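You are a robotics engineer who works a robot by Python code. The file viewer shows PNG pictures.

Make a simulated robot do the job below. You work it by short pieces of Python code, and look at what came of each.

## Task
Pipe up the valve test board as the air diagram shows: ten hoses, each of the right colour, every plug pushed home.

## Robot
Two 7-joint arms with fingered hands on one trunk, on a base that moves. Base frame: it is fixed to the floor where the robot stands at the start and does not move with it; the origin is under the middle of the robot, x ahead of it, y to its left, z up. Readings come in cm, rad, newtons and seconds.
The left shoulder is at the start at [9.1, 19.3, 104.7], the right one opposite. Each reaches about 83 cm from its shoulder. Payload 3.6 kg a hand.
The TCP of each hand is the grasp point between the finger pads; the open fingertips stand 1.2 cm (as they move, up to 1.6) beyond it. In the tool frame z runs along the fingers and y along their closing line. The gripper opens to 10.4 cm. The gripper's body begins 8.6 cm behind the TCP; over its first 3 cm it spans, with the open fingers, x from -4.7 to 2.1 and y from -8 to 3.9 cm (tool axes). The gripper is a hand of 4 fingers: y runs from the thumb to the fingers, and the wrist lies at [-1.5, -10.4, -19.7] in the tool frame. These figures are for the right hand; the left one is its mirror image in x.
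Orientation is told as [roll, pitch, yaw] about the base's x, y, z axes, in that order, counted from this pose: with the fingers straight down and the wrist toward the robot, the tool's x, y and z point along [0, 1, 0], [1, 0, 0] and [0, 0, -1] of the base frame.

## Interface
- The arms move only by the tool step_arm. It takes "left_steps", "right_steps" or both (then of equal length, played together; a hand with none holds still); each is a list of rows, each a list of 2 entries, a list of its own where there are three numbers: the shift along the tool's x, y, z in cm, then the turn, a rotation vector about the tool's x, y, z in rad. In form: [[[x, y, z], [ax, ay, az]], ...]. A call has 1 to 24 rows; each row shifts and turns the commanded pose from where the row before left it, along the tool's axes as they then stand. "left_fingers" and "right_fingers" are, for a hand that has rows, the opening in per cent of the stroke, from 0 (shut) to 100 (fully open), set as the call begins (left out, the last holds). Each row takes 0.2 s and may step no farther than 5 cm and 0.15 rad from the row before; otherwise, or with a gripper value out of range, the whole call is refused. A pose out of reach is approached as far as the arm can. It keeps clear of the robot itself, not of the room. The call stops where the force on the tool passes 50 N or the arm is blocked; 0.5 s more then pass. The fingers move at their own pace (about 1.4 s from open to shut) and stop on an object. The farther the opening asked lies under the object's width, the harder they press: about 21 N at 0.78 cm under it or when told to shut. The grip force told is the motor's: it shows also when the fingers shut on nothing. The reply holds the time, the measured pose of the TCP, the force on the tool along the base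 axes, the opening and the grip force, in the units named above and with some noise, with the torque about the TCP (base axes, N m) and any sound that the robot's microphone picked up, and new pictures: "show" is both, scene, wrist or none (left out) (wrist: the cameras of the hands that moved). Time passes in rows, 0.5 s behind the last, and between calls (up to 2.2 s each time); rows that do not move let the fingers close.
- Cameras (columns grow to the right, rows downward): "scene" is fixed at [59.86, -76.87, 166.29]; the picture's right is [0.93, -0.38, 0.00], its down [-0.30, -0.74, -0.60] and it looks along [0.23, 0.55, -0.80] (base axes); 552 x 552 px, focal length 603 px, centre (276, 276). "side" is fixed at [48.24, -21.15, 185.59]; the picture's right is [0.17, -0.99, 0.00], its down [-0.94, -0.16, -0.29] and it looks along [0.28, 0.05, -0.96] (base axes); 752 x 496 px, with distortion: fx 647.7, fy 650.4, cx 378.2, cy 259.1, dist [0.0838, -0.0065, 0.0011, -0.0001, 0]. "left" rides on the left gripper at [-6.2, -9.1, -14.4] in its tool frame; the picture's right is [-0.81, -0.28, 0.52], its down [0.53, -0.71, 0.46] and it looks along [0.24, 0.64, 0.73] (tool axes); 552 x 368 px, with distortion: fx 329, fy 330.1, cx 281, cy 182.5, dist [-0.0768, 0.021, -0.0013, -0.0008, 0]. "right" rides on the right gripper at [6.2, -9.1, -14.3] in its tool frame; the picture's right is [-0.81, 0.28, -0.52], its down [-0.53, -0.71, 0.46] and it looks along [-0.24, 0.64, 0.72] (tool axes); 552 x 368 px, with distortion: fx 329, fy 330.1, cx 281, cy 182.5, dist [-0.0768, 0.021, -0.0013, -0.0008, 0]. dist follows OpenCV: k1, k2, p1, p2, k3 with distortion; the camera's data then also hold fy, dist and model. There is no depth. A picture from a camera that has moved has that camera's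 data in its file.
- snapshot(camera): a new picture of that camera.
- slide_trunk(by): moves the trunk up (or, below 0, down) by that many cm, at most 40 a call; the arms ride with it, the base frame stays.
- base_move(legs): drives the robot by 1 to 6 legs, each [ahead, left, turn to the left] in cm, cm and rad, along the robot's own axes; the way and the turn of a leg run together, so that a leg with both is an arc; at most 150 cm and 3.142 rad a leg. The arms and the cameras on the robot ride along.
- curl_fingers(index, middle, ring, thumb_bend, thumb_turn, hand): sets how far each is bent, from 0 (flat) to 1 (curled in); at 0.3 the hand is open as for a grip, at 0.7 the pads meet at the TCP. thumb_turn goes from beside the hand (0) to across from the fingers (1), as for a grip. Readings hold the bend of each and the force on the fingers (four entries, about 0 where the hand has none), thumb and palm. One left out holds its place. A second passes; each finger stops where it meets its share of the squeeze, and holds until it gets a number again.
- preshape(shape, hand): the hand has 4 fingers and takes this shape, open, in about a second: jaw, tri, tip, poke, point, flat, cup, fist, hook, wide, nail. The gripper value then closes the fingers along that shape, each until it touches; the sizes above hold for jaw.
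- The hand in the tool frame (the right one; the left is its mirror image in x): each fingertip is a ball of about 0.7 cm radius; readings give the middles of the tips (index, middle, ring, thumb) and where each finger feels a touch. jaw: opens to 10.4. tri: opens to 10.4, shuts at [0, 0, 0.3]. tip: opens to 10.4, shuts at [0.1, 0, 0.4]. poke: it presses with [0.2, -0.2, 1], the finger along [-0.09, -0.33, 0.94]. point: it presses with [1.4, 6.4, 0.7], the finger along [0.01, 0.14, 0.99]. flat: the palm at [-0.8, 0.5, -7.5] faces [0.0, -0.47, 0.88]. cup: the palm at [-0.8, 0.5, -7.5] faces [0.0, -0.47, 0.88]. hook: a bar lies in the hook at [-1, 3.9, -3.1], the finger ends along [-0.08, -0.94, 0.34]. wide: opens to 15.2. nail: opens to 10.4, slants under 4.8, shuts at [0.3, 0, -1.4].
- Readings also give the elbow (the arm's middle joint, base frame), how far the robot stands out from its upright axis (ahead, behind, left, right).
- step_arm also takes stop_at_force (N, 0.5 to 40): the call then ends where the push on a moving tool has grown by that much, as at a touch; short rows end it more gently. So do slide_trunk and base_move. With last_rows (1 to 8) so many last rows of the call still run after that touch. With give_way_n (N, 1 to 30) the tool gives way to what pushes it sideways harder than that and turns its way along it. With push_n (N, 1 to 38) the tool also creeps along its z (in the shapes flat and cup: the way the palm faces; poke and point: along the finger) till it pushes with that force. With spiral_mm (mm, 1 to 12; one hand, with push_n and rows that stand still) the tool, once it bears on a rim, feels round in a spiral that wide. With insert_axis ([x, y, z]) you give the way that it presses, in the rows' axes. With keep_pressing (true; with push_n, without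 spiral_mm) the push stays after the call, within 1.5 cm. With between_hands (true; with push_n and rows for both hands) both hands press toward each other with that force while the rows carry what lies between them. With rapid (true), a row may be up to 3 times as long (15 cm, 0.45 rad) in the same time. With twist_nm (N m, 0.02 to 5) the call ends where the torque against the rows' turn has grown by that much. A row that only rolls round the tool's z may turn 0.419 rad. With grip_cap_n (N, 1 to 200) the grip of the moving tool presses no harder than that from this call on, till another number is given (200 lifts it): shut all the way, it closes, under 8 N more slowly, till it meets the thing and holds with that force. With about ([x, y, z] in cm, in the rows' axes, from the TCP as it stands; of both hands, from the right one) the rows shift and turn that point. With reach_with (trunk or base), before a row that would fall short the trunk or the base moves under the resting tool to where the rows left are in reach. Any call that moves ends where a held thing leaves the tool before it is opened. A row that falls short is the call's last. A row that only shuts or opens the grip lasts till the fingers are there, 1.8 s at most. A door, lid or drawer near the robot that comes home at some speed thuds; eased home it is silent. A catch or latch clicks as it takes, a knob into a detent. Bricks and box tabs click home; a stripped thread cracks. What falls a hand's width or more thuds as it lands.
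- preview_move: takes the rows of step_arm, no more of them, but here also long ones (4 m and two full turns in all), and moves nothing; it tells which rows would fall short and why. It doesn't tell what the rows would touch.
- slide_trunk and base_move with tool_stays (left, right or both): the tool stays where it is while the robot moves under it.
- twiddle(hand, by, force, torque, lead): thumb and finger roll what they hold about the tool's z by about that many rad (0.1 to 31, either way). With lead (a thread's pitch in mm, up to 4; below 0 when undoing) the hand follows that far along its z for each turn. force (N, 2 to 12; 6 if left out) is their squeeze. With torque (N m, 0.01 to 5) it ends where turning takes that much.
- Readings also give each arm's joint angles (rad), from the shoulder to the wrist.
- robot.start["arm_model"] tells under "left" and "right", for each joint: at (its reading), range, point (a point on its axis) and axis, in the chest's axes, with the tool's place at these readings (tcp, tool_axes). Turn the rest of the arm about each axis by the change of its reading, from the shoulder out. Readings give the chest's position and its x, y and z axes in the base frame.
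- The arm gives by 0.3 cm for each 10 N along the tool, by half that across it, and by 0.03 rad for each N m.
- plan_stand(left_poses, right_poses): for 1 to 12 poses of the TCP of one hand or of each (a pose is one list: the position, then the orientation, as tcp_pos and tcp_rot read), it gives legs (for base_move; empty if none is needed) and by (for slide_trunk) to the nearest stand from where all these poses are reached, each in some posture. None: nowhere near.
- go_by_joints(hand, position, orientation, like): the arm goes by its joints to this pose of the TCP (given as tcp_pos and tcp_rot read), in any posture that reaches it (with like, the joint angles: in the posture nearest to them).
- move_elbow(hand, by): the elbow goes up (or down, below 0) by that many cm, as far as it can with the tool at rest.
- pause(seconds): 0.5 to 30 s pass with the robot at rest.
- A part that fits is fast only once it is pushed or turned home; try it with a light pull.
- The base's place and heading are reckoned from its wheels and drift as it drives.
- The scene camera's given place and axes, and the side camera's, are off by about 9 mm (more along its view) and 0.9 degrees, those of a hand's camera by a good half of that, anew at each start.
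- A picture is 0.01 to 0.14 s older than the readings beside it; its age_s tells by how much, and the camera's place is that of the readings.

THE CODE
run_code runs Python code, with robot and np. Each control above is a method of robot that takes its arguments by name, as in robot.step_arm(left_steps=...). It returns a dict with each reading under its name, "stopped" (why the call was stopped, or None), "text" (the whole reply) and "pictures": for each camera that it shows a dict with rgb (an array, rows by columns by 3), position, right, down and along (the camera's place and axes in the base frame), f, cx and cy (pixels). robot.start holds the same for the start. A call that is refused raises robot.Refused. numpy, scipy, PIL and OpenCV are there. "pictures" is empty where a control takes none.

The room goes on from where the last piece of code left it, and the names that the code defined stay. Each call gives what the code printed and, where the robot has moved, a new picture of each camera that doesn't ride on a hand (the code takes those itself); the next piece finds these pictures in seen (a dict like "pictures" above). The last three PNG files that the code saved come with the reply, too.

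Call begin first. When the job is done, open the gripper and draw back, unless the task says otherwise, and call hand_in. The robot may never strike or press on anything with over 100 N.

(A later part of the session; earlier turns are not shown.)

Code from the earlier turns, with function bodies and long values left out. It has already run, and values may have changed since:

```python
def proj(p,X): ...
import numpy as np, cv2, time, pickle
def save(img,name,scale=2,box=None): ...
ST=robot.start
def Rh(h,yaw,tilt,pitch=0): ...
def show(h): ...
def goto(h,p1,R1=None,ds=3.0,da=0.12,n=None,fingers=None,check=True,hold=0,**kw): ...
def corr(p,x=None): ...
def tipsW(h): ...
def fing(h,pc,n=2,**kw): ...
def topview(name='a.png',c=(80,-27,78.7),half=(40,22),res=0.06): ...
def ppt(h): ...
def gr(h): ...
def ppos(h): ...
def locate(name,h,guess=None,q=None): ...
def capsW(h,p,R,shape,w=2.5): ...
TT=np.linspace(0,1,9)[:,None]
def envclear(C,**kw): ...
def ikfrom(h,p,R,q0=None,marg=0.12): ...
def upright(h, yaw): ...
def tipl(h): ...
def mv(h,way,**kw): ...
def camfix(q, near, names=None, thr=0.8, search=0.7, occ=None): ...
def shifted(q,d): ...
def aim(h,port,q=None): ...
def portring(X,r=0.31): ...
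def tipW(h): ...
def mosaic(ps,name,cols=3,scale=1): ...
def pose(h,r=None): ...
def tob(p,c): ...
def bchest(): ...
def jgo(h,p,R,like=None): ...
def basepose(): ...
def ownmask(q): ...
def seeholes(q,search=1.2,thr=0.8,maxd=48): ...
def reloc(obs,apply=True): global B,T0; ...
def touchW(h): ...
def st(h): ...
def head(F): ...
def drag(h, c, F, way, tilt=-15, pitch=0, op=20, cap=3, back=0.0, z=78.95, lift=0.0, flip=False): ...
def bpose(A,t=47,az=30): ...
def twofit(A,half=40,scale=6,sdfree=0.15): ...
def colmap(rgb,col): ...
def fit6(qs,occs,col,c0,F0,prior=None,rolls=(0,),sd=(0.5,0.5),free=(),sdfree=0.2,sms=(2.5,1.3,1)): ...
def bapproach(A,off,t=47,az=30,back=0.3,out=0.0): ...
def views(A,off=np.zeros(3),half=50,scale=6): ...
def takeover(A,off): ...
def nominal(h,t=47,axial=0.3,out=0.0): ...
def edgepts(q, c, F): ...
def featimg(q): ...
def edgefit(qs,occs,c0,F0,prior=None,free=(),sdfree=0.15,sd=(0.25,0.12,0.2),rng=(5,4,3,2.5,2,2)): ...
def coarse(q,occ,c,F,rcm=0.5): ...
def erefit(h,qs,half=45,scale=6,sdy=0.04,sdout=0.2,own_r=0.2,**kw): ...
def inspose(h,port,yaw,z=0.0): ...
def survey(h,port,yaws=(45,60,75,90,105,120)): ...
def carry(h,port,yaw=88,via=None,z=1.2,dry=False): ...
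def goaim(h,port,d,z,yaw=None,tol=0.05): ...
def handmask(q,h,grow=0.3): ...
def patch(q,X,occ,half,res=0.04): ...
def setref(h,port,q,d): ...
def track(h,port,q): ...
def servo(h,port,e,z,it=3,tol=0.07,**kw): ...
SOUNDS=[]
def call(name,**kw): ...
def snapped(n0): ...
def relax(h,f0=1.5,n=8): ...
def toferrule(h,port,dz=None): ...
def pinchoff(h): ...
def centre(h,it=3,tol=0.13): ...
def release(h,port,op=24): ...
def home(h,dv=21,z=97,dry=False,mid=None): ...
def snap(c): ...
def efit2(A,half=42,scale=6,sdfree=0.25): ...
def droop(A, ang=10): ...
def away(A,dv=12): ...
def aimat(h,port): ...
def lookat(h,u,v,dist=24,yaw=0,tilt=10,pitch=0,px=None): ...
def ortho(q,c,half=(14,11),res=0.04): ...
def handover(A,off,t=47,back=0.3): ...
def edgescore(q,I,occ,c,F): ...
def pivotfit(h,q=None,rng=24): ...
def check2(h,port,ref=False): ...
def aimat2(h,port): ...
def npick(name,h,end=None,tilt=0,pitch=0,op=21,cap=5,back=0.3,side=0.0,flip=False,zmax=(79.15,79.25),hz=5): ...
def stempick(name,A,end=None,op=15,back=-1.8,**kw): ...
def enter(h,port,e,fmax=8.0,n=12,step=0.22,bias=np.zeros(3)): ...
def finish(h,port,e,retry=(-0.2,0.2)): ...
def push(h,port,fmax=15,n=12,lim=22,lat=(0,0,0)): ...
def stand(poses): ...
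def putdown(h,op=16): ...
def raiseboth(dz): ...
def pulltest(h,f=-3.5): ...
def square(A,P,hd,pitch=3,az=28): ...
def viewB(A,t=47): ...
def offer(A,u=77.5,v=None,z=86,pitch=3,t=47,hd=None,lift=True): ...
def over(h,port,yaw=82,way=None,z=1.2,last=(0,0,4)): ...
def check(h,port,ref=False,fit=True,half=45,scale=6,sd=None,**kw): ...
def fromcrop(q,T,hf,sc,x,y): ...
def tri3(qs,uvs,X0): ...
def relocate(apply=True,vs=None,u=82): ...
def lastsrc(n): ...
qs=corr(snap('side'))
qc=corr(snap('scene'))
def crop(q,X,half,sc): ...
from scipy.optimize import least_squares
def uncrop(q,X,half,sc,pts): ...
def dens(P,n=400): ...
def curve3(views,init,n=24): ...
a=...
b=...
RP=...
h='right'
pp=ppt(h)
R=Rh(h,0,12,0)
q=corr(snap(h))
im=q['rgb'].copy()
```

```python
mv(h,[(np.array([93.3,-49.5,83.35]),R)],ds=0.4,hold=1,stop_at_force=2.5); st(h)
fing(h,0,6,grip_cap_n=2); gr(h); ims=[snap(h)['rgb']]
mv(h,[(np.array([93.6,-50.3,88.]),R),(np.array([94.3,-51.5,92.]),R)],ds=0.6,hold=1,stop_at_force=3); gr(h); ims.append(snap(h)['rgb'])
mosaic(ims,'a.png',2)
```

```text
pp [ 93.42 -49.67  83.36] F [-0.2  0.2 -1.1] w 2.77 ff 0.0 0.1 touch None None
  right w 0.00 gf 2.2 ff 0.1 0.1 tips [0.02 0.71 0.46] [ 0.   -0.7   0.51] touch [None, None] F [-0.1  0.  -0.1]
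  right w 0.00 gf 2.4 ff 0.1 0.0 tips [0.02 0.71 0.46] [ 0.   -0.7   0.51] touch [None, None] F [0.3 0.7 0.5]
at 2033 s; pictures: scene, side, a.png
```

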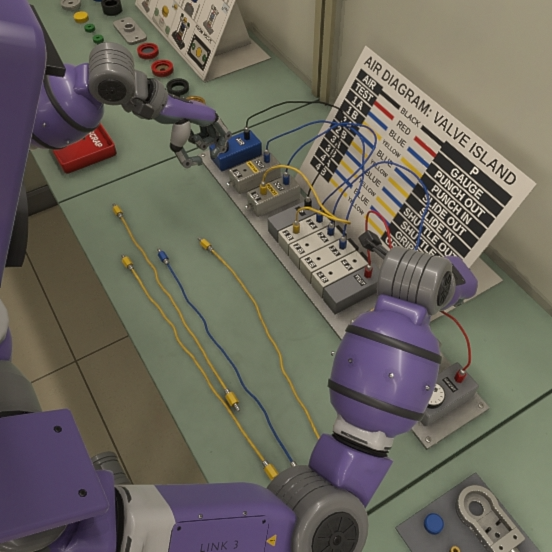

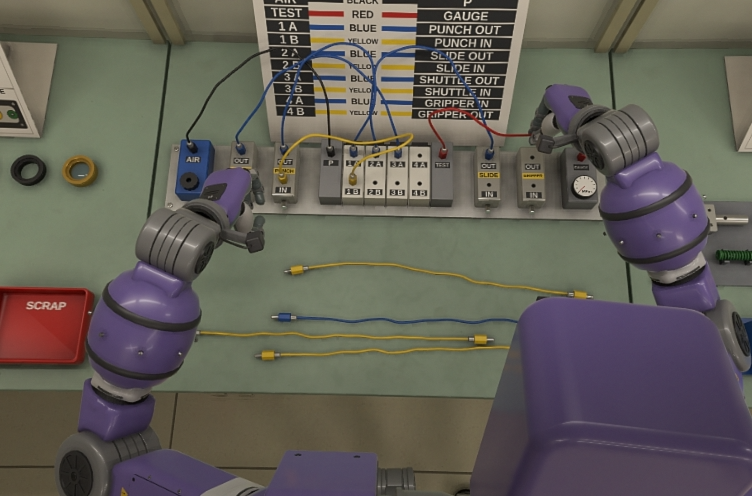

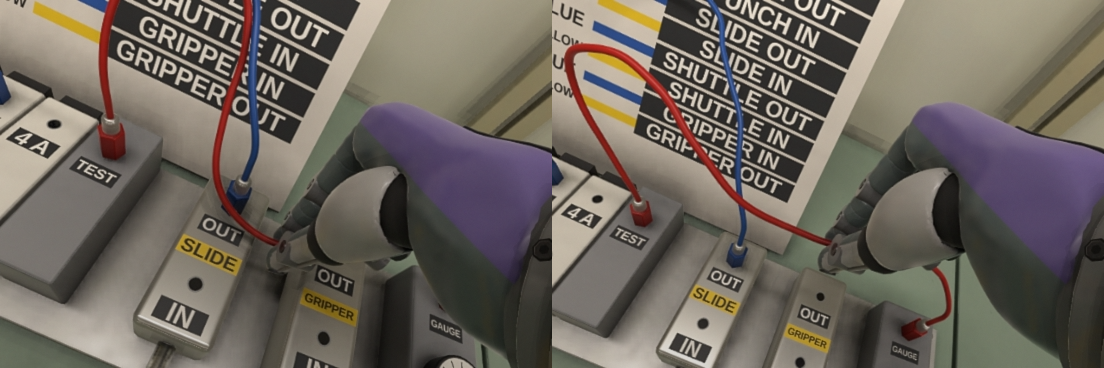

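```python
mv(h,[(np.array([95.5,-52.5,96.]),R),(np.array([98,-52.5,99.]),R),(np.array([101,-53,98.5]),R)],ds=0.6,hold=2,stop_at_force=3); gr(h); st(h); ims=[snap(h)['rgb']]
mosaic(ims,'a.png',2)
```

```text
right w 0.00 gf 2.5 ff 0.0 0.1 tips [0.09 0.63 0.47] [-0.03 -0.57  0.5 ] touch [None, None] F [-0.6 -2.5 -1.2]
   pp [ 96.61 -52.54  97.02] F [-0.6 -2.5 -1.2] w 0.0 ff 0.0 0.1 touch None None
at 2036 s; pictures: scene, side, a.png
```

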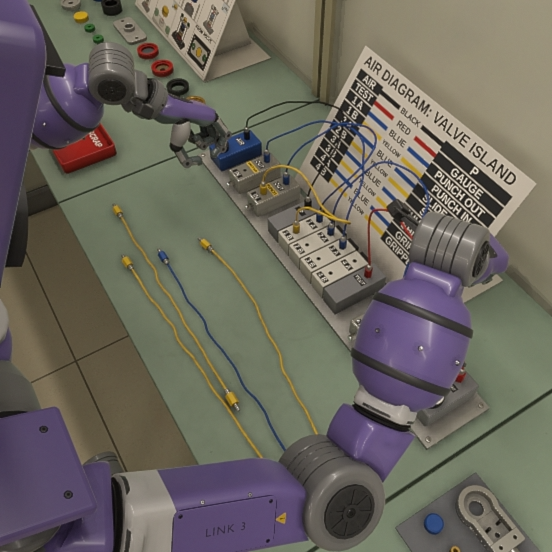

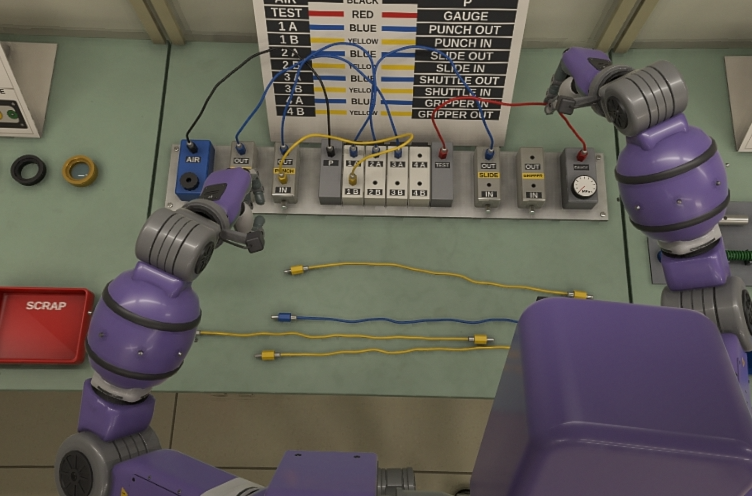

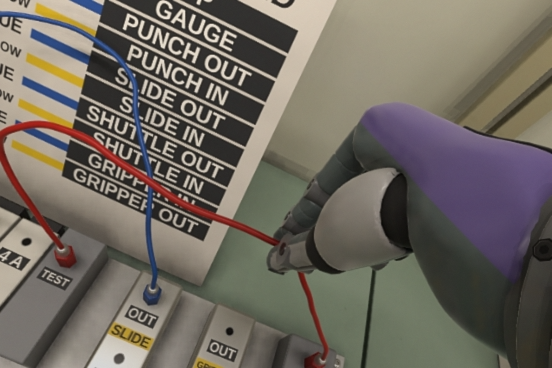

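```python
mv(h,[(np.array([98,-55,96.]),R),(np.array([102,-56,94.]),R)],ds=0.6,hold=2,stop_at_force=3); st(h); ims=[snap(h)['rgb']]
fing(h,30,5); ims.append(snap(h)['rgb'])
p=ppos(h)
mv(h,[(p+[0,-1.5,5],R),(p+[-2,-4,10],R)],ds=1,hold=1,stop_at_force=3); ims.append(snap(h)['rgb'])
mv(h,[(np.array([88,-66,103.]),R),(np.array([80,-72,97.]),Rh(h,0,15,0))],ds=2.5,hold=2); show(h)
mosaic(ims,'a.png',3)
qs=corr(snap('side')); qc=corr(snap('scene')); mosaic([crop(qs,(95,-49,89),90,4),crop(qc,(95,-49,89),90,4)],'b.png',2)
```

```text
pp [102.03 -55.87  94.11] F [0.4 0.2 0.1] w 0.0 ff 0.0 0.1 touch None None
right pos [ 80.23 -71.9   97.3 ] tilt,pitch,yaw [15.  -0.4 -0.3] F [-0.  -0.4  0.2] w 3.28 gf 0.1 q [ 1.03  0.89 -0.01  1.98  1.07 -1.59  0.48]
at 2049 s; pictures: scene, side, a.png, b.png
```

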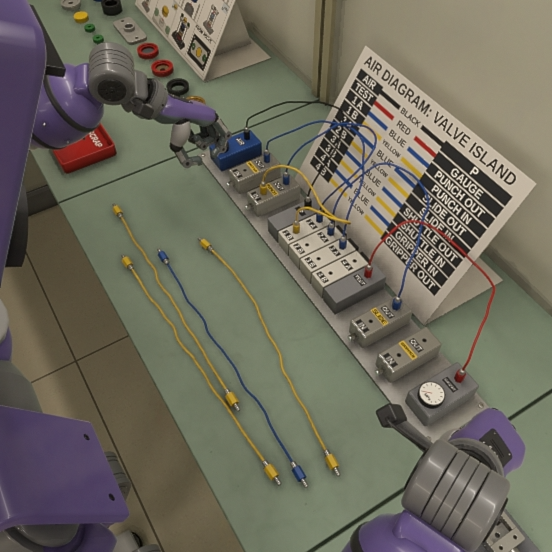

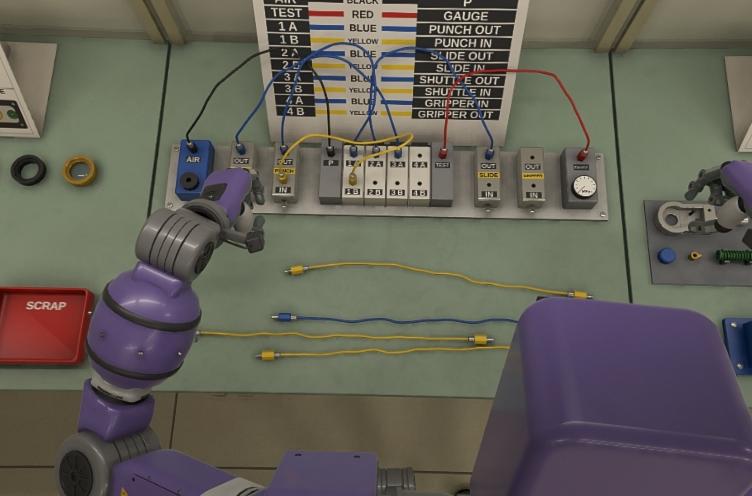

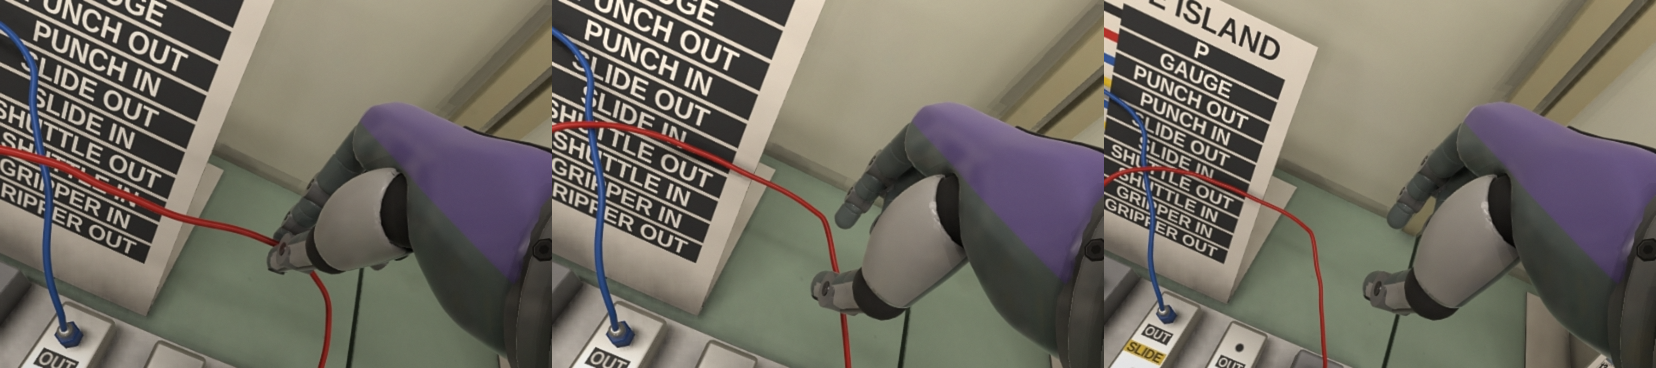

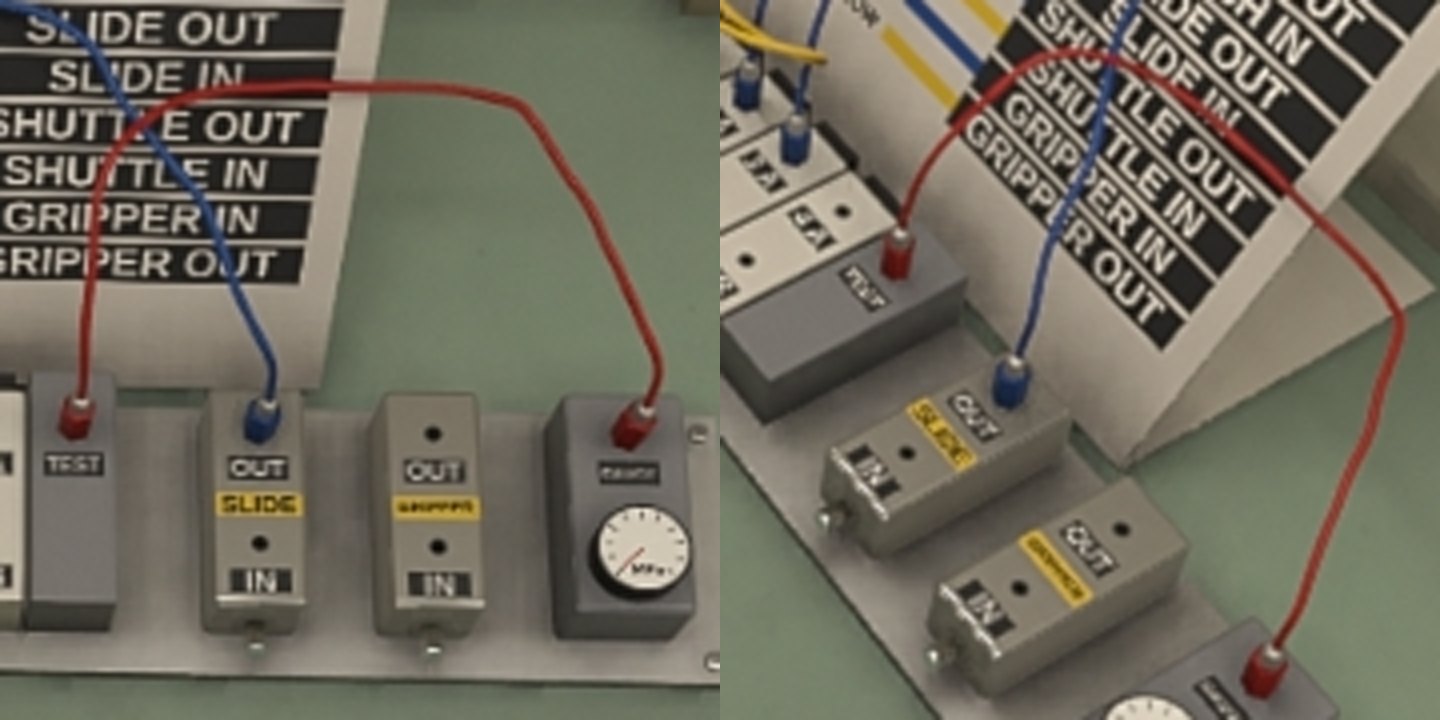

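```python
q=corr(snap('side')); locate('y2','right',(71.8,-61,-95),q=q); locate('y2','left',(74.9,-13.4,100),q=q)
goto('left',[79,-28,96],Rh('left',0,20,0))
ims=[stempick('y2','right',hz=4)]
off,i2=offer('right',v=-60.5,hd=-91)
print(off); mosaic(ims+i2,'a.png',3); show('left');show('right')
```

```text
y2 right [ 71.99 -60.88  78.64] heading -92.3 e 0.15
   y2 left [ 75.2  -13.42  78.64] heading 99.4 e 0.17
   pick clearance 2.81
   own-cam offset [-0.06 -0.17  0.  ] dhead -4.1 e 0.17
   touch tips z [78.72 78.88] mid off [0.22 0.08 0.16]
   shut tips z [78.76 78.9 ]
  right w 0.21 gf 4.8 ff 3.3 3.1 tips [ 0.44  0.68 -1.44] [ 0.28 -1.08 -1.58] touch [[0.36, 0.08, -1.29], [0.27, -0.51, -1.41]] F [-0.3  0.3  0.4]
  right w 0.08 gf 7.7 ff 6.1 6.2 tips [ 0.44  0.68 -1.44] [ 0.26 -1.05 -1.54] touch [[0.41, 0.13, -1.31], [0.26, -0.54, -1.37]] F [ 0.  -0.3 -0.2]
  right w 0.07 gf 8.0 ff 6.1 6.3 tips [ 0.44  0.68 -1.44] [ 0.26 -1.05 -1.54] touch [[0.27, 0.08, -1.29], [0.27, -0.51, -1.41]] F [ 0.7 -0.5 -0.4]
   fit right ang -102.8 ydev 4.6 | axial -1.80 out 0.00 y -0.11 | off-flat 29.0 e 0.0067 [0.35]
   B path [8.69, ('t0', 0), 4.84]
   az 31 armclear 4.2
   fit right ang -102.3 ydev 4.7 | axial -1.80 out 0.05 y -0.10 | off-flat 29.7 e 0.0059 pitch 5.0 B offset [-0.01 -0.02 -0.01] [0.35 0.44]
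   efit right ang -102.7 ydev 2.9 | axial -1.75 out 0.13 y -0.05 | off-flat -29.4 e 0.30 n 123 pitch 5.4 head -88.2 B offset [ 0.02  0.05 -0.02]
[ 0.017  0.053 -0.022]
left pos [ 75.12 -55.34  88.68] tilt,pitch,yaw [-49.3 -30.5   6.8] F [ 0.3 -0.2 -0.3] w 2.4 gf 0.1 q [ 0.62  0.13 -0.82  2.08 -0.4  -0.71  1.24]
right pos [ 77.61 -62.14  84.6 ] tilt,pitch,yaw [ 7.3 -0.3 -1. ] F [ 0.  -0.1 -0.3] w 0.1 gf 8.0 q [ 0.81  0.7  -0.29  2.18  0.57 -1.5   0.66]
at 2075 s; pictures: scene, side, a.png
```

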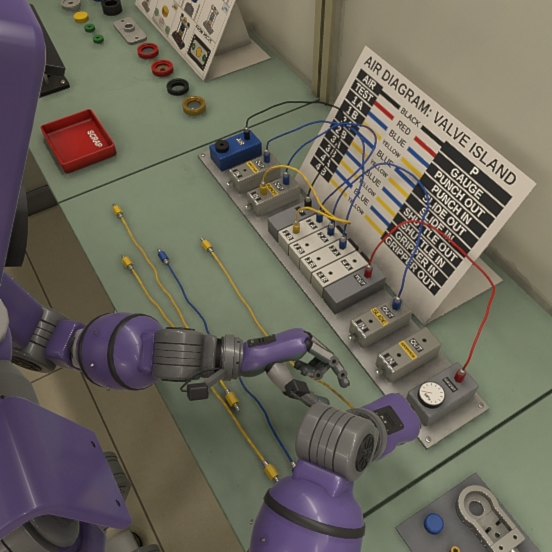

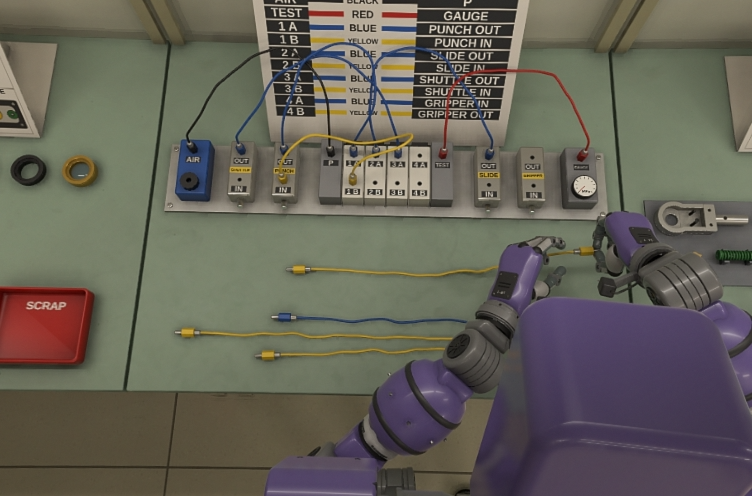

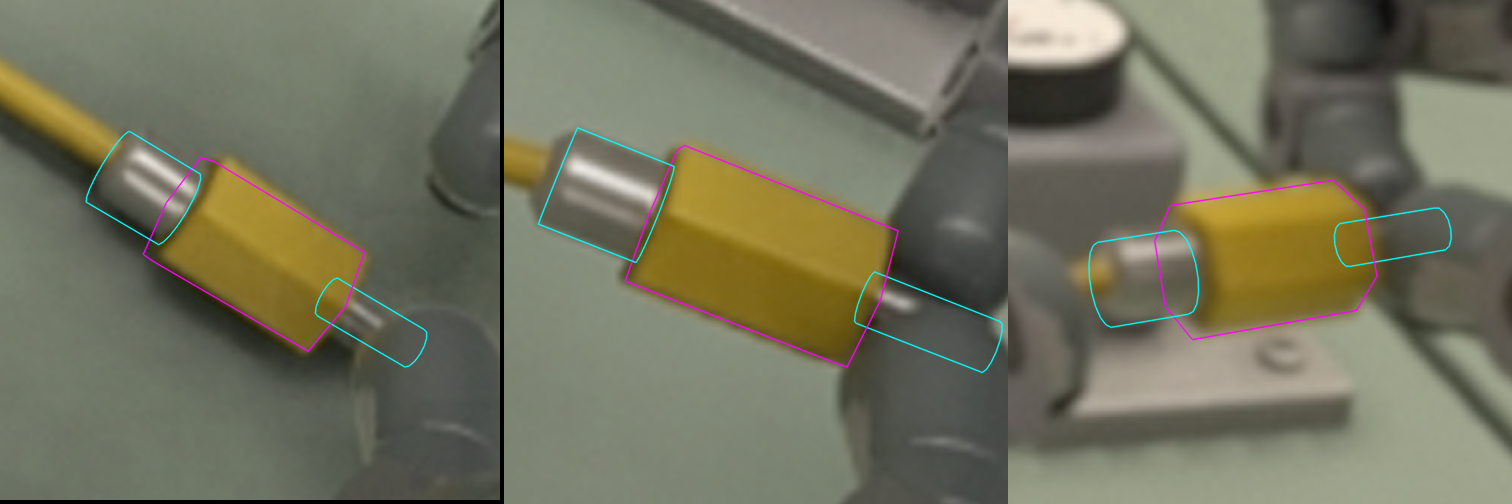

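```python
ims=handover('right',off,t=45)
away('right'); show('right')
survey('left','GRo',(70,80,90))
mosaic(ims,'a.png',3); show('left')
```

```text
az 29 clear (0.87, 'i0', 'i0') (5.97, 't0', 0)
   efit right ang -103.7 ydev -0.4 | axial -1.81 out 0.18 y 0.07 | off-flat 29.2 e 0.30 n 122 pitch 6.4 head -91.4 B offset [0.09 0.07 0.12]
   B off [ 0.18  0.02 -0.07] ang 3.7
   efit right ang -103.6 ydev -0.4 | axial -1.81 out 0.18 y 0.07 | off-flat 29.4 e 0.31 n 123 pitch 6.2 head -91.4 B offset [ 0.05 -0.    0.09]
   B off [0.05 0.01 0.04] ang 3.6
   armclear 2.2
  left w 0.82 gf 2.8 ff 3.1 2.8 tips [-0.02  1.02  0.35] [-0.05 -1.31  0.35] touch [[-0.17, 0.56, 0.43], [0.04, -0.71, 0.36]] F [ 0.2 -0.   0. ]
  right w 0.05 gf 7.8 ff 6.3 6.7 tips [ 0.36  0.51 -1.42] [ 0.24 -1.01 -1.51] touch [[0.4, 0.09, -1.31], [0.32, -0.49, -1.32]] F [-0.2 -0.  -0. ]
  left w 0.84 gf 9.1 ff 8.8 8.9 tips [-0.13  1.    0.41] [-0.09 -1.19  0.3 ] touch [[-0.15, 0.6, 0.44], [-0.12, -0.65, 0.33]] F [0.3 0.4 0. ]
  left w 0.84 gf 9.2 ff 8.9 8.8 tips [-0.11  1.07  0.44] [-0.09 -1.19  0.3 ] touch [[-0.08, 0.62, 0.4], [-0.03, -0.69, 0.32]] F [-0.1  0.  -0.8]
   efit left ang 47.6 ydev -3.0 | axial 0.18 out -0.04 y 0.05 | off-flat 0.1 e 0.34 n 111 [array([-0.02, -0.04, -0.01])]
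right pos [ 79.05 -76.31  95.11] tilt,pitch,yaw [14.8 -0.1 -5.2] F [ 1.5 -0.3 -0.5] w 1.63 gf 0.1 q [ 0.86  0.94  0.12  1.96  1.07 -1.51  0.47]
70 (0.82, 't0', 1) (1.73, 't1', 1) (1.73, 't1', 1) [ 1.74  0.13 -1.53  1.32  0.31 -0.83  0.13] [ 1.72  0.12 -1.5   1.32  0.3  -0.83  0.11]
80 (0.82, 't0', 1) (1.73, 't1', 1) (1.73, 't1', 1) [ 1.85  0.19 -1.68  1.34  0.45 -0.6   0.09] [ 1.72  0.19 -1.49  1.34  0.45 -0.66 -0.11]
90 (0.82, 't0', 1) (1.73, 't1', 1) (1.73, 't1', 1) [ 2.01  0.2  -1.92  1.31  0.57 -0.32  0.12] [ 1.76  0.24 -1.53  1.31  0.74 -0.48 -0.4 ]
left pos [ 77.4  -59.58  85.91] tilt,pitch,yaw [-51.1 -29.1   4.6] F [-0.8 -0.8  0.1] w 0.84 gf 8.8 q [ 0.69  0.04 -0.82  1.85 -0.37 -0.57  1.25]
at 2089 s; pictures: scene, side, a.png
```

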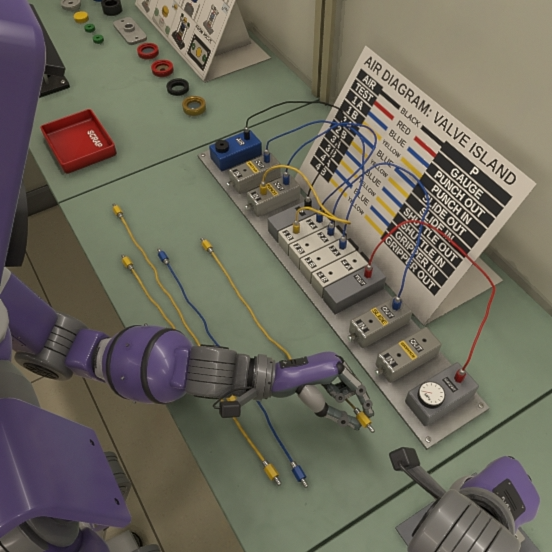

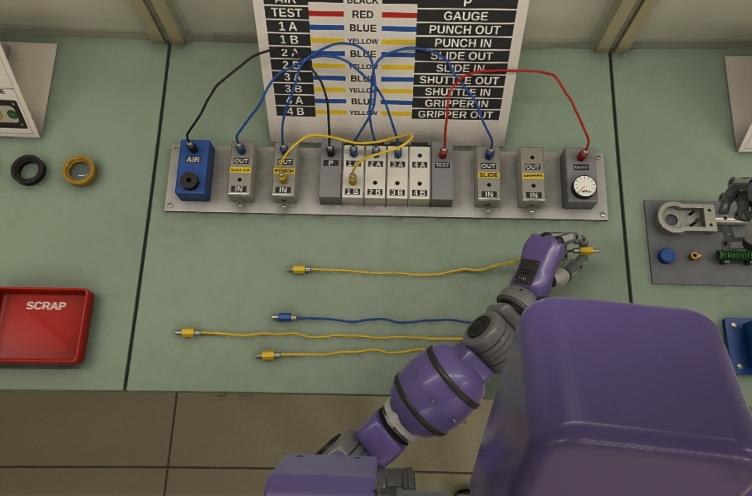

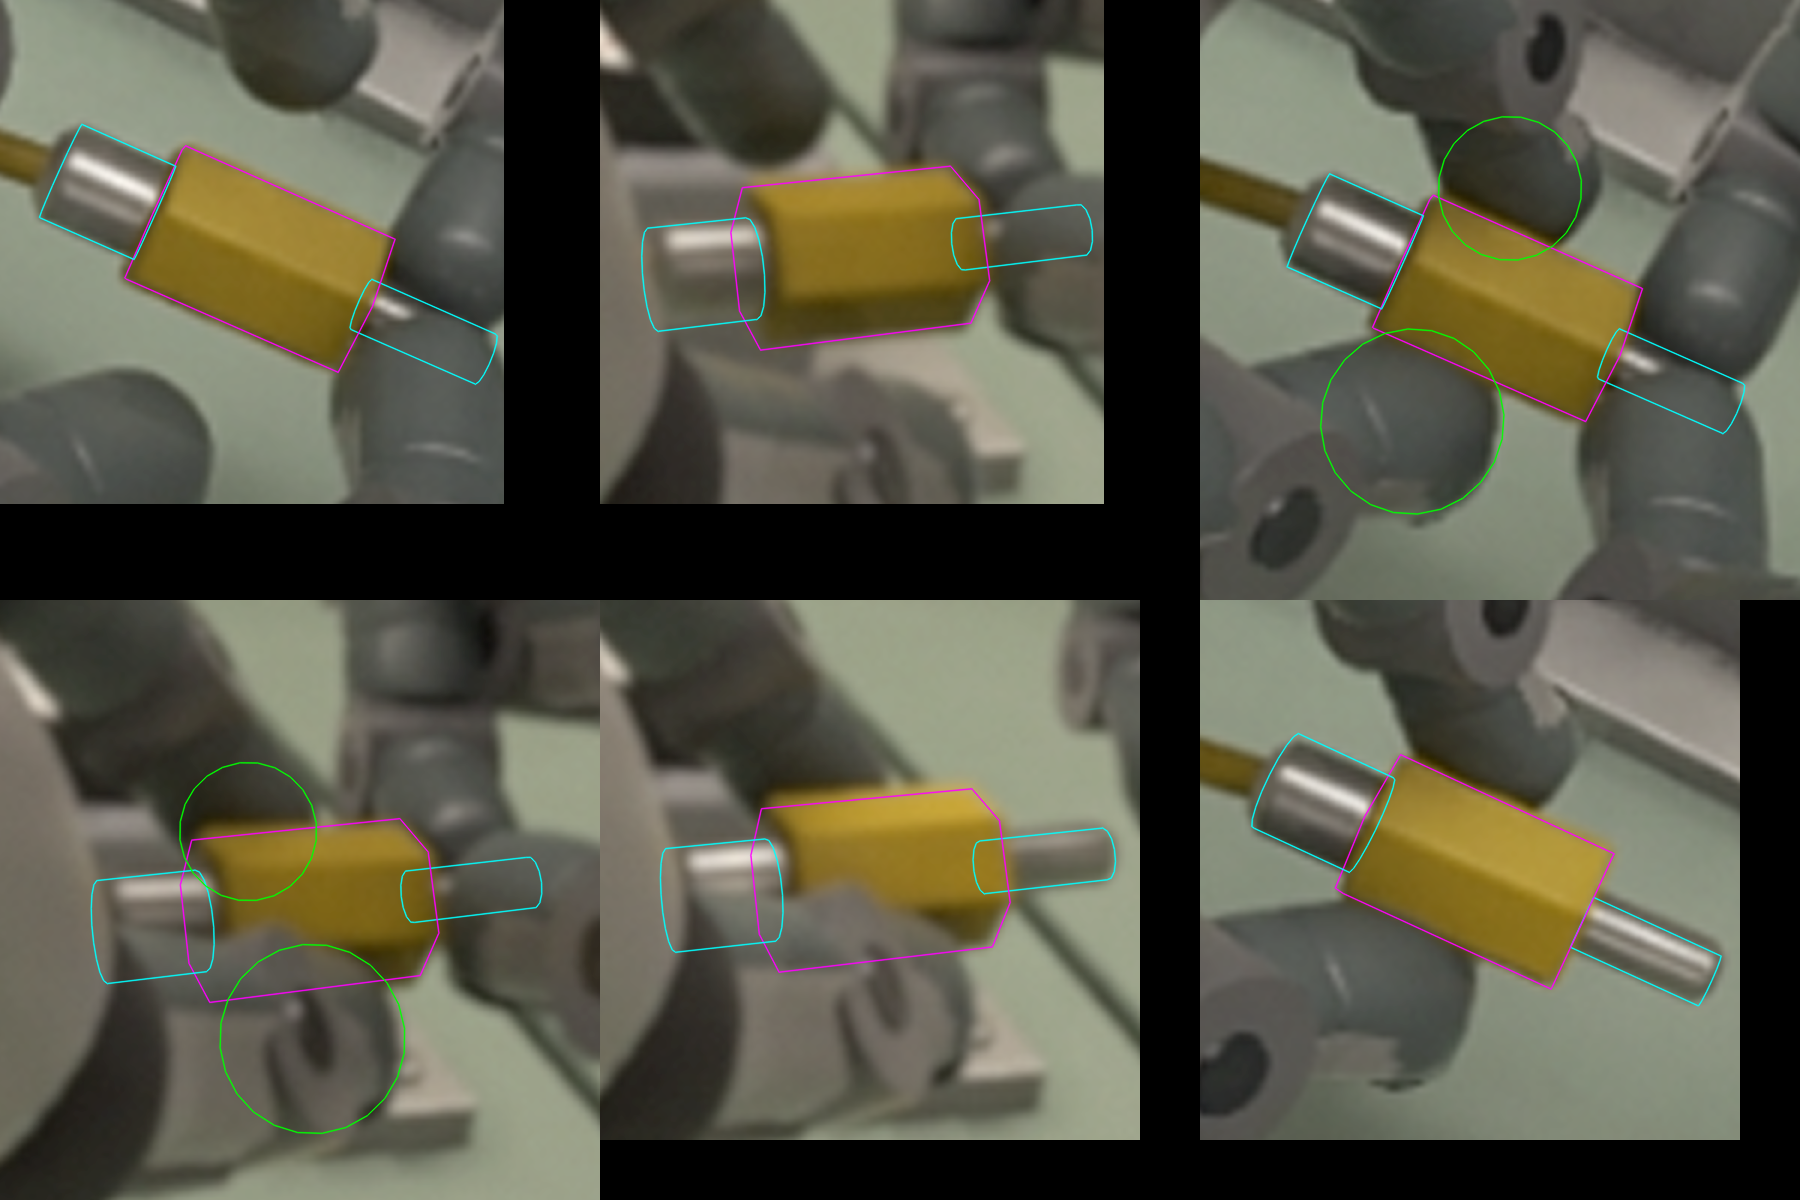

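```python
ims=over('left','GRo',80,[((82,-57,90.5),0.35),((88,-54.5,92),0.85)],last=(-1.5,0,2))
e,d,i2=aimat('left','GRo'); print(e,d)
mosaic(ims+i2,'a.png',3)
```

```text
path [2.83, ('t0', 1), 16.99]
  left w 0.77 gf 9.0 ff 8.9 9.0 tips [-0.11  1.07  0.44] [-0.02 -1.22  0.27] touch [[-0.1, 0.69, 0.42], [0.0, -0.59, 0.33]] F [ 0.1 -0.5 -0.4]
left pos [ 94.77 -53.22  86.42] tilt,pitch,yaw [ 47.7  -3.2 -79.7] F [ 0.1 -0.5 -0.4] w 0.77 gf 9.0 q [ 1.78  0.2  -1.55  1.35  0.46 -0.66 -0.04]
   pivot [(0.503, np.float64(2.0), 0, 0.075), (0.5, np.float64(0.0), 0, 0.075), (0.496, np.float64(0.0), 0.1, 0.075)]
   efit left ang 49.0 ydev -3.8 | axial 0.22 out -0.11 y 0.10 | off-flat 4.0 e 0.54 n 54 []
   pivoted 1.4, kept 0.4
   efit left ang 48.3 ydev -3.7 | axial 0.23 out -0.09 y 0.13 | off-flat 4.5 e 0.63 n 55 []
   cam shift [-0.02  0.03 -0.07] ['GRo', 'GRi'] tip-port [-0.05  0.01  1.03] axis [-0.009  0.005 -1.   ]
   efit left ang 48.1 ydev -3.4 | axial 0.22 out -0.07 y 0.13 | off-flat 4.6 e 0.45 n 54 []
   cam shift [ 0.01  0.06 -0.03] 0.96 tip-port [-0.01 -0.02  0.31] axis [-0.007  0.002 -1.   ]
[-0.005 -0.021  0.309] [ 0.013  0.059 -0.026]
at 2097 s; pictures: scene, side, a.png
```

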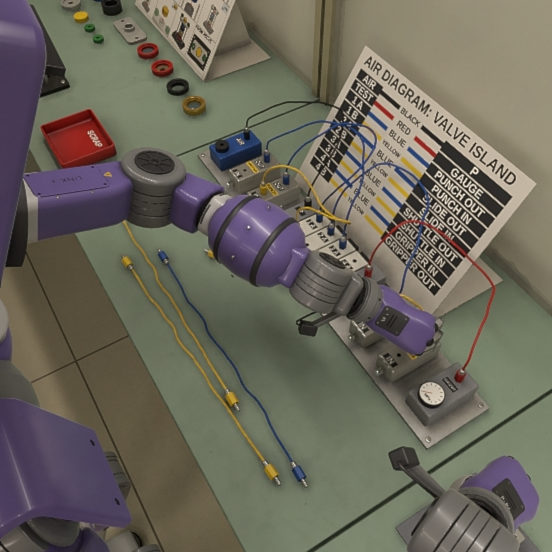

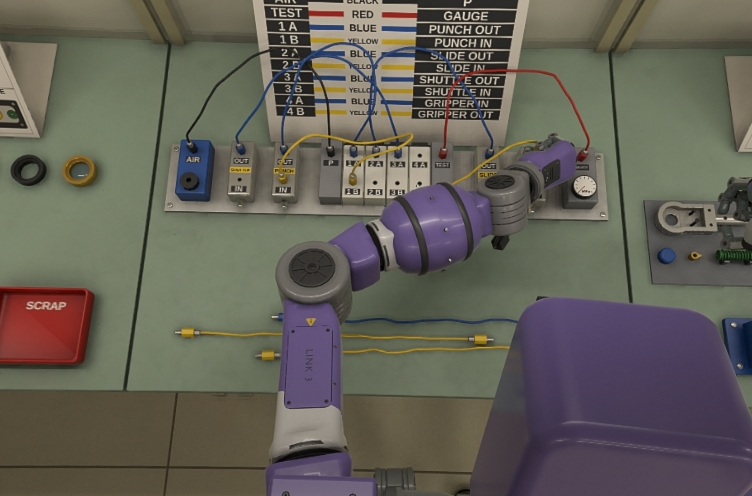

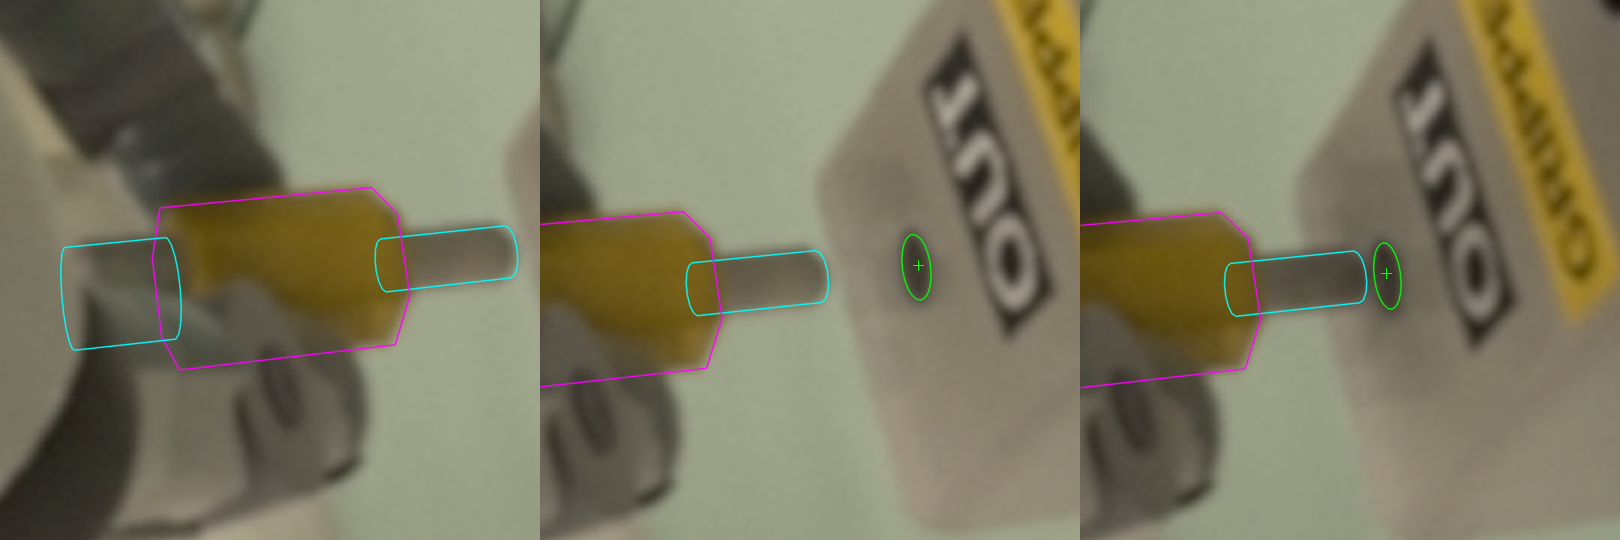

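```python
ok,ims=finish('left','GRo',e); print(ok,SOUNDS[-2:])
if ok:
    ims.append(release('left','GRo',op=19)); home('left',dv=36,z=96,mid=(79,-42,100))
    topview('b.png',c=(78,-36,78.7),half=(34,22),res=0.06)
mosaic(ims,'a.png',3)
```

```text
tip [-0.04 -0.    0.1 ] F [-0.3  0.1 -0.1] w 0.77 0.94
   tip [ 0.    0.02 -0.08] F [-0.3  0.4  1.1] w 0.77 0.94
   tip [ 0.01 -0.02 -0.28] F [-0.3  0.1  2. ] w 0.77 0.93
   tip [-0.14  0.02 -0.39] F [-0.5  0.   4. ] w 0.77 0.93
   tip [-0.04  0.01 -0.64] F [ 0.2 -0.2  3.3] w 0.78 0.94
   tip [-0.01 -0.06 -0.69] F [ 0.3 -0.8  6.1] w 0.8 0.94
   tip [ 0.03  0.   -0.84] F [0.4 0.3 7.9] w 0.79 0.94
   tip [-0.01 -0.01 -0.93] F [ 0.3 -0.1 10. ] w 0.79 0.93
   pp [ 94.92 -53.07  85.5 ] F [ 0.3 -0.1  0.6] w 0.06 ff 5.2 4.6 touch [ 94.93 -53.64  85.32] [ 94.99 -52.65  85.47]
   pinch off [ 0.02  0.   -0.  ] span 1.00
   pp [ 94.85 -53.24  85.59] F [ 0.3 -0.6  4.4] w 0.04 ff 11.7 8.7 touch [ 95.   -53.71  85.29] [ 94.79 -52.68  85.66]
   pp [ 94.78 -53.36  85.41] F [ 0.5 -1.1  8.3] w 0.15 ff 13.5 9.5 touch [ 94.97 -53.9   85.17] [ 94.78 -52.91  85.51]
   pp [ 94.82 -53.35  85.41] F [ 0.9 -0.8 11.9] w 0.15 ff 13.9 10.6 touch [ 94.99 -53.82  85.15] [ 94.76 -52.89  85.35]
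  [ heard: snap ]
   pp [ 95.02 -53.38  84.97] F [ 0.6 -0.9 10.2] w 0.16 ff 12.7 11.1 touch [ 95.12 -53.95  84.67] [ 94.98 -52.97  84.99]
   pp [ 95.05 -53.41  84.96] F [ 0.3 -0.  14.1] w 0.1 ff 14.0 12.6 touch [ 95.21 -53.9   84.79] [ 94.99 -52.98  84.98]
True [(1996.4, 'heard: snap'), (2121.1, 'heard: snap')]
   pull 0.0 N z 85.99
left pos [ 88.17 -54.17  92.77] tilt,pitch,yaw [ 47.4  -3.6 -80.3] F [0.4 0.5 0.6] w 1.96 gf 0.0 q [ 1.83  0.27 -1.49  1.71  0.46 -0.94  0.04]
  ! left q2 1.48
left pos [79.87 -5.45 96.49] tilt,pitch,yaw [-15.   -0.1   0. ] F [ 0.1  0.3 -0.8] w 1.97 gf 0.1 q [ 0.87  1.13  0.04  1.87  1.27 -1.37  0.38]
at 2146 s; pictures: scene, side, b.png, a.png
```

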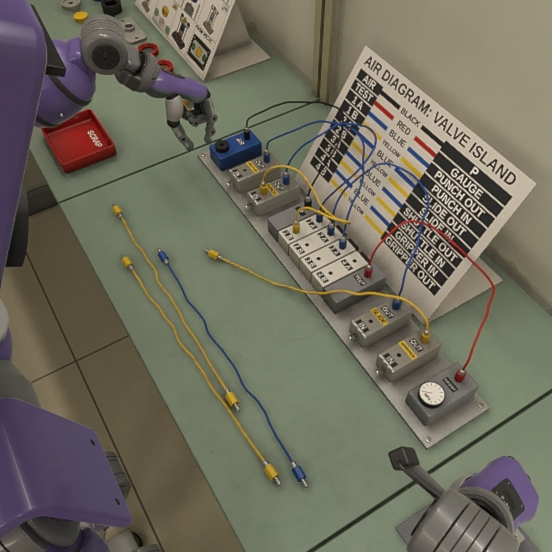

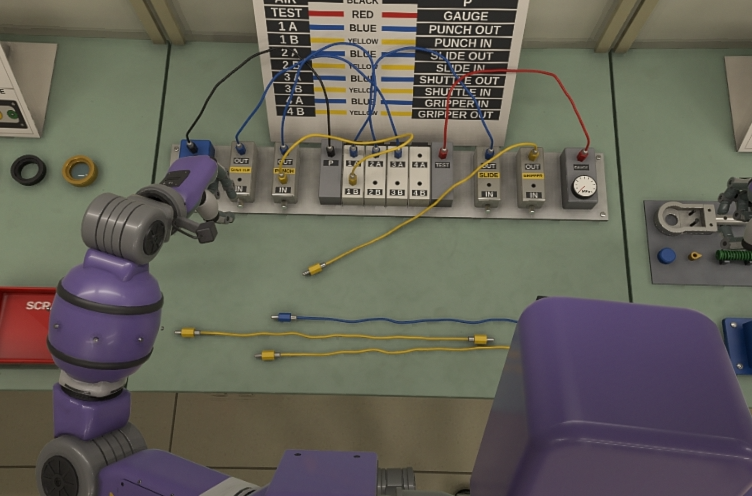

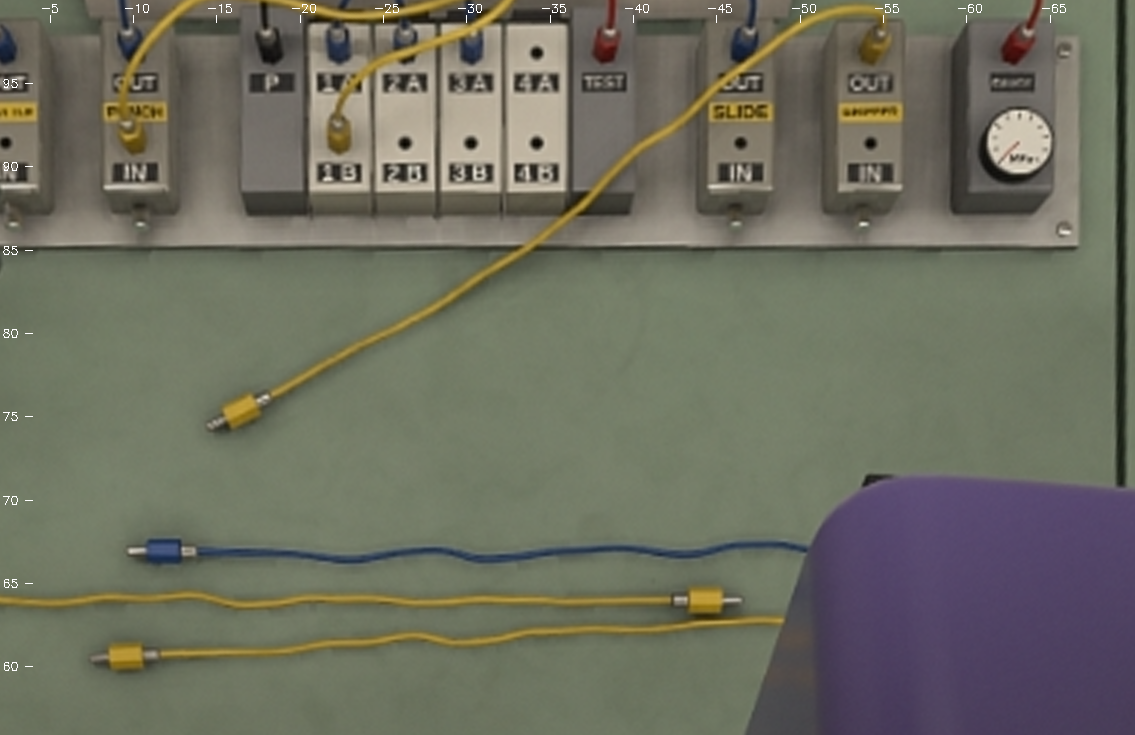

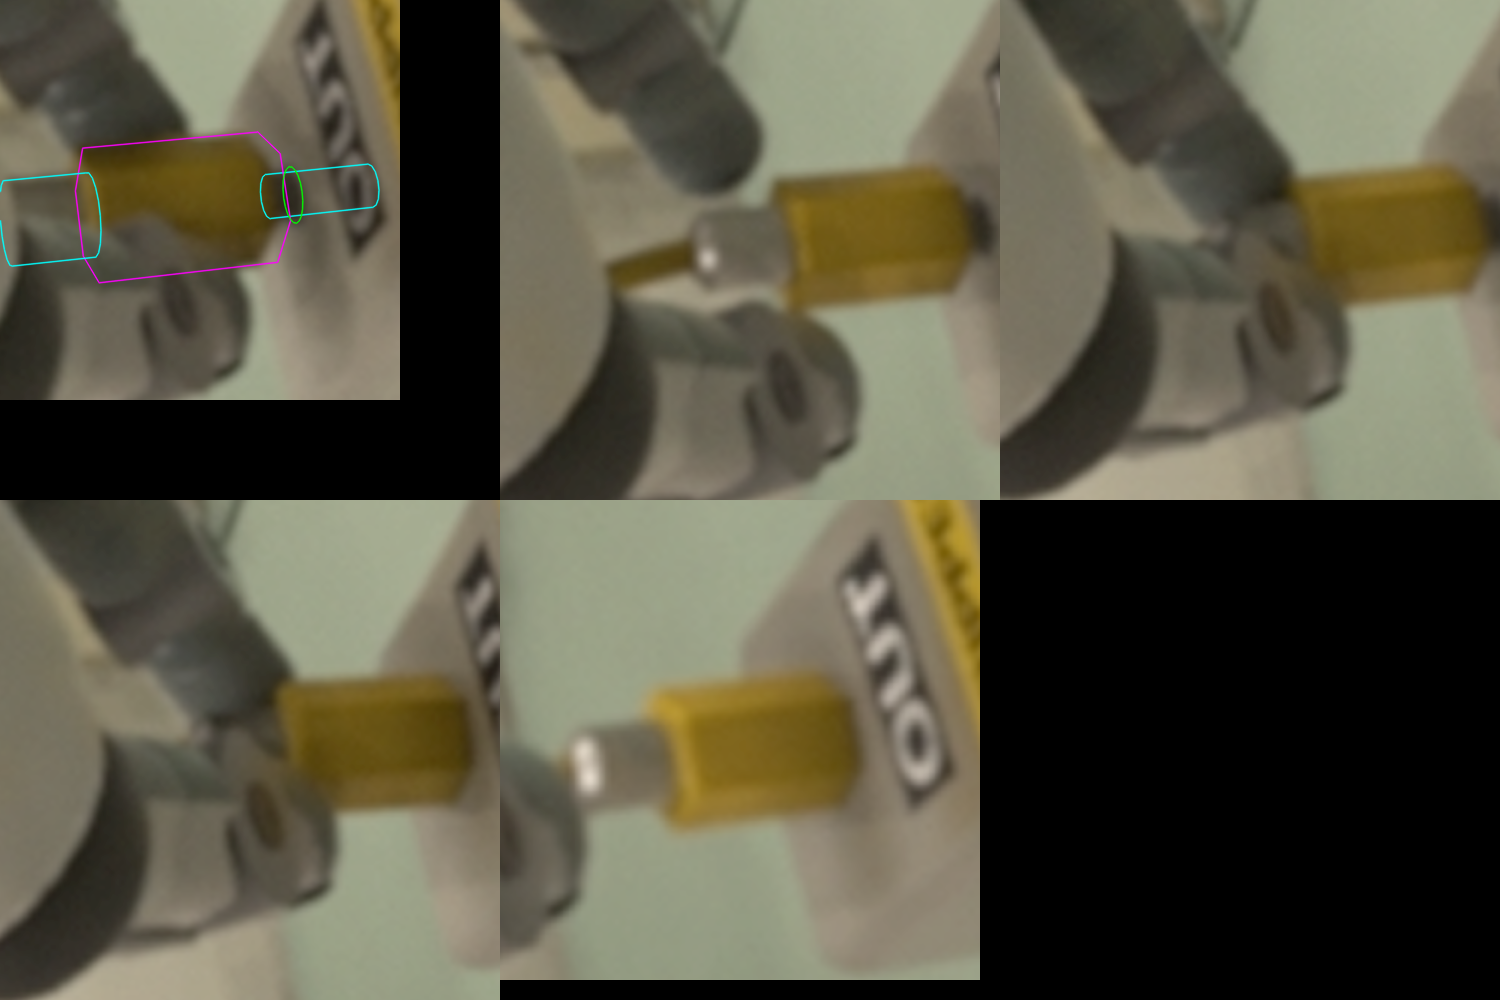

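```python
r=call('slide_trunk',by=11,tool_stays='both'); print(r['stopped'],ST['chest position'])
qs=corr(snap('side')); qc=corr(snap('scene'))
locate('b3','right',(66.7,-59.8,-90),q=qc); locate('y4','right',(63.4,-57.4,-90),q=qc); locate('b3','left',(67,-11.8,90),q=qs); locate('y2','left',(75.3,-16.3,116),q=qs)
save(np.vstack([ortho(qs,(67,-54),(16,9),0.035),ortho(qc,(67,-54),(16,9),0.035)]),'a.png',1); show('left'); show('right')
```

```text
None [36.57, -36.67, 126.18]
   b3 right [ 66.77 -59.84  78.64] heading -91.9 e 0.10
   y4 right [ 63.42 -57.52  78.64] heading -86.8 e 0.12
   b3 left [ 66.97 -11.84  78.64] heading 89.3 e 0.14
   y2 left [ 75.39 -16.41  78.64] heading 117.0 e 0.17
left pos [79.68 -5.48 96.42] tilt,pitch,yaw [-14.8   0.    0. ] F [-0.3  0.2 -0.4] w 1.97 gf 0.0 q [ 0.61  0.96 -0.08  1.69  1.11 -1.17  0.23]
right pos [ 78.99 -76.2   95.06] tilt,pitch,yaw [14.8  0.2 -5.2] F [-1.1 -0.  -0.6] w 1.63 gf 0.0 q [ 0.56  0.8   0.01  1.77  0.91 -1.26  0.31]
at 2148 s; pictures: scene, side, a.png
```

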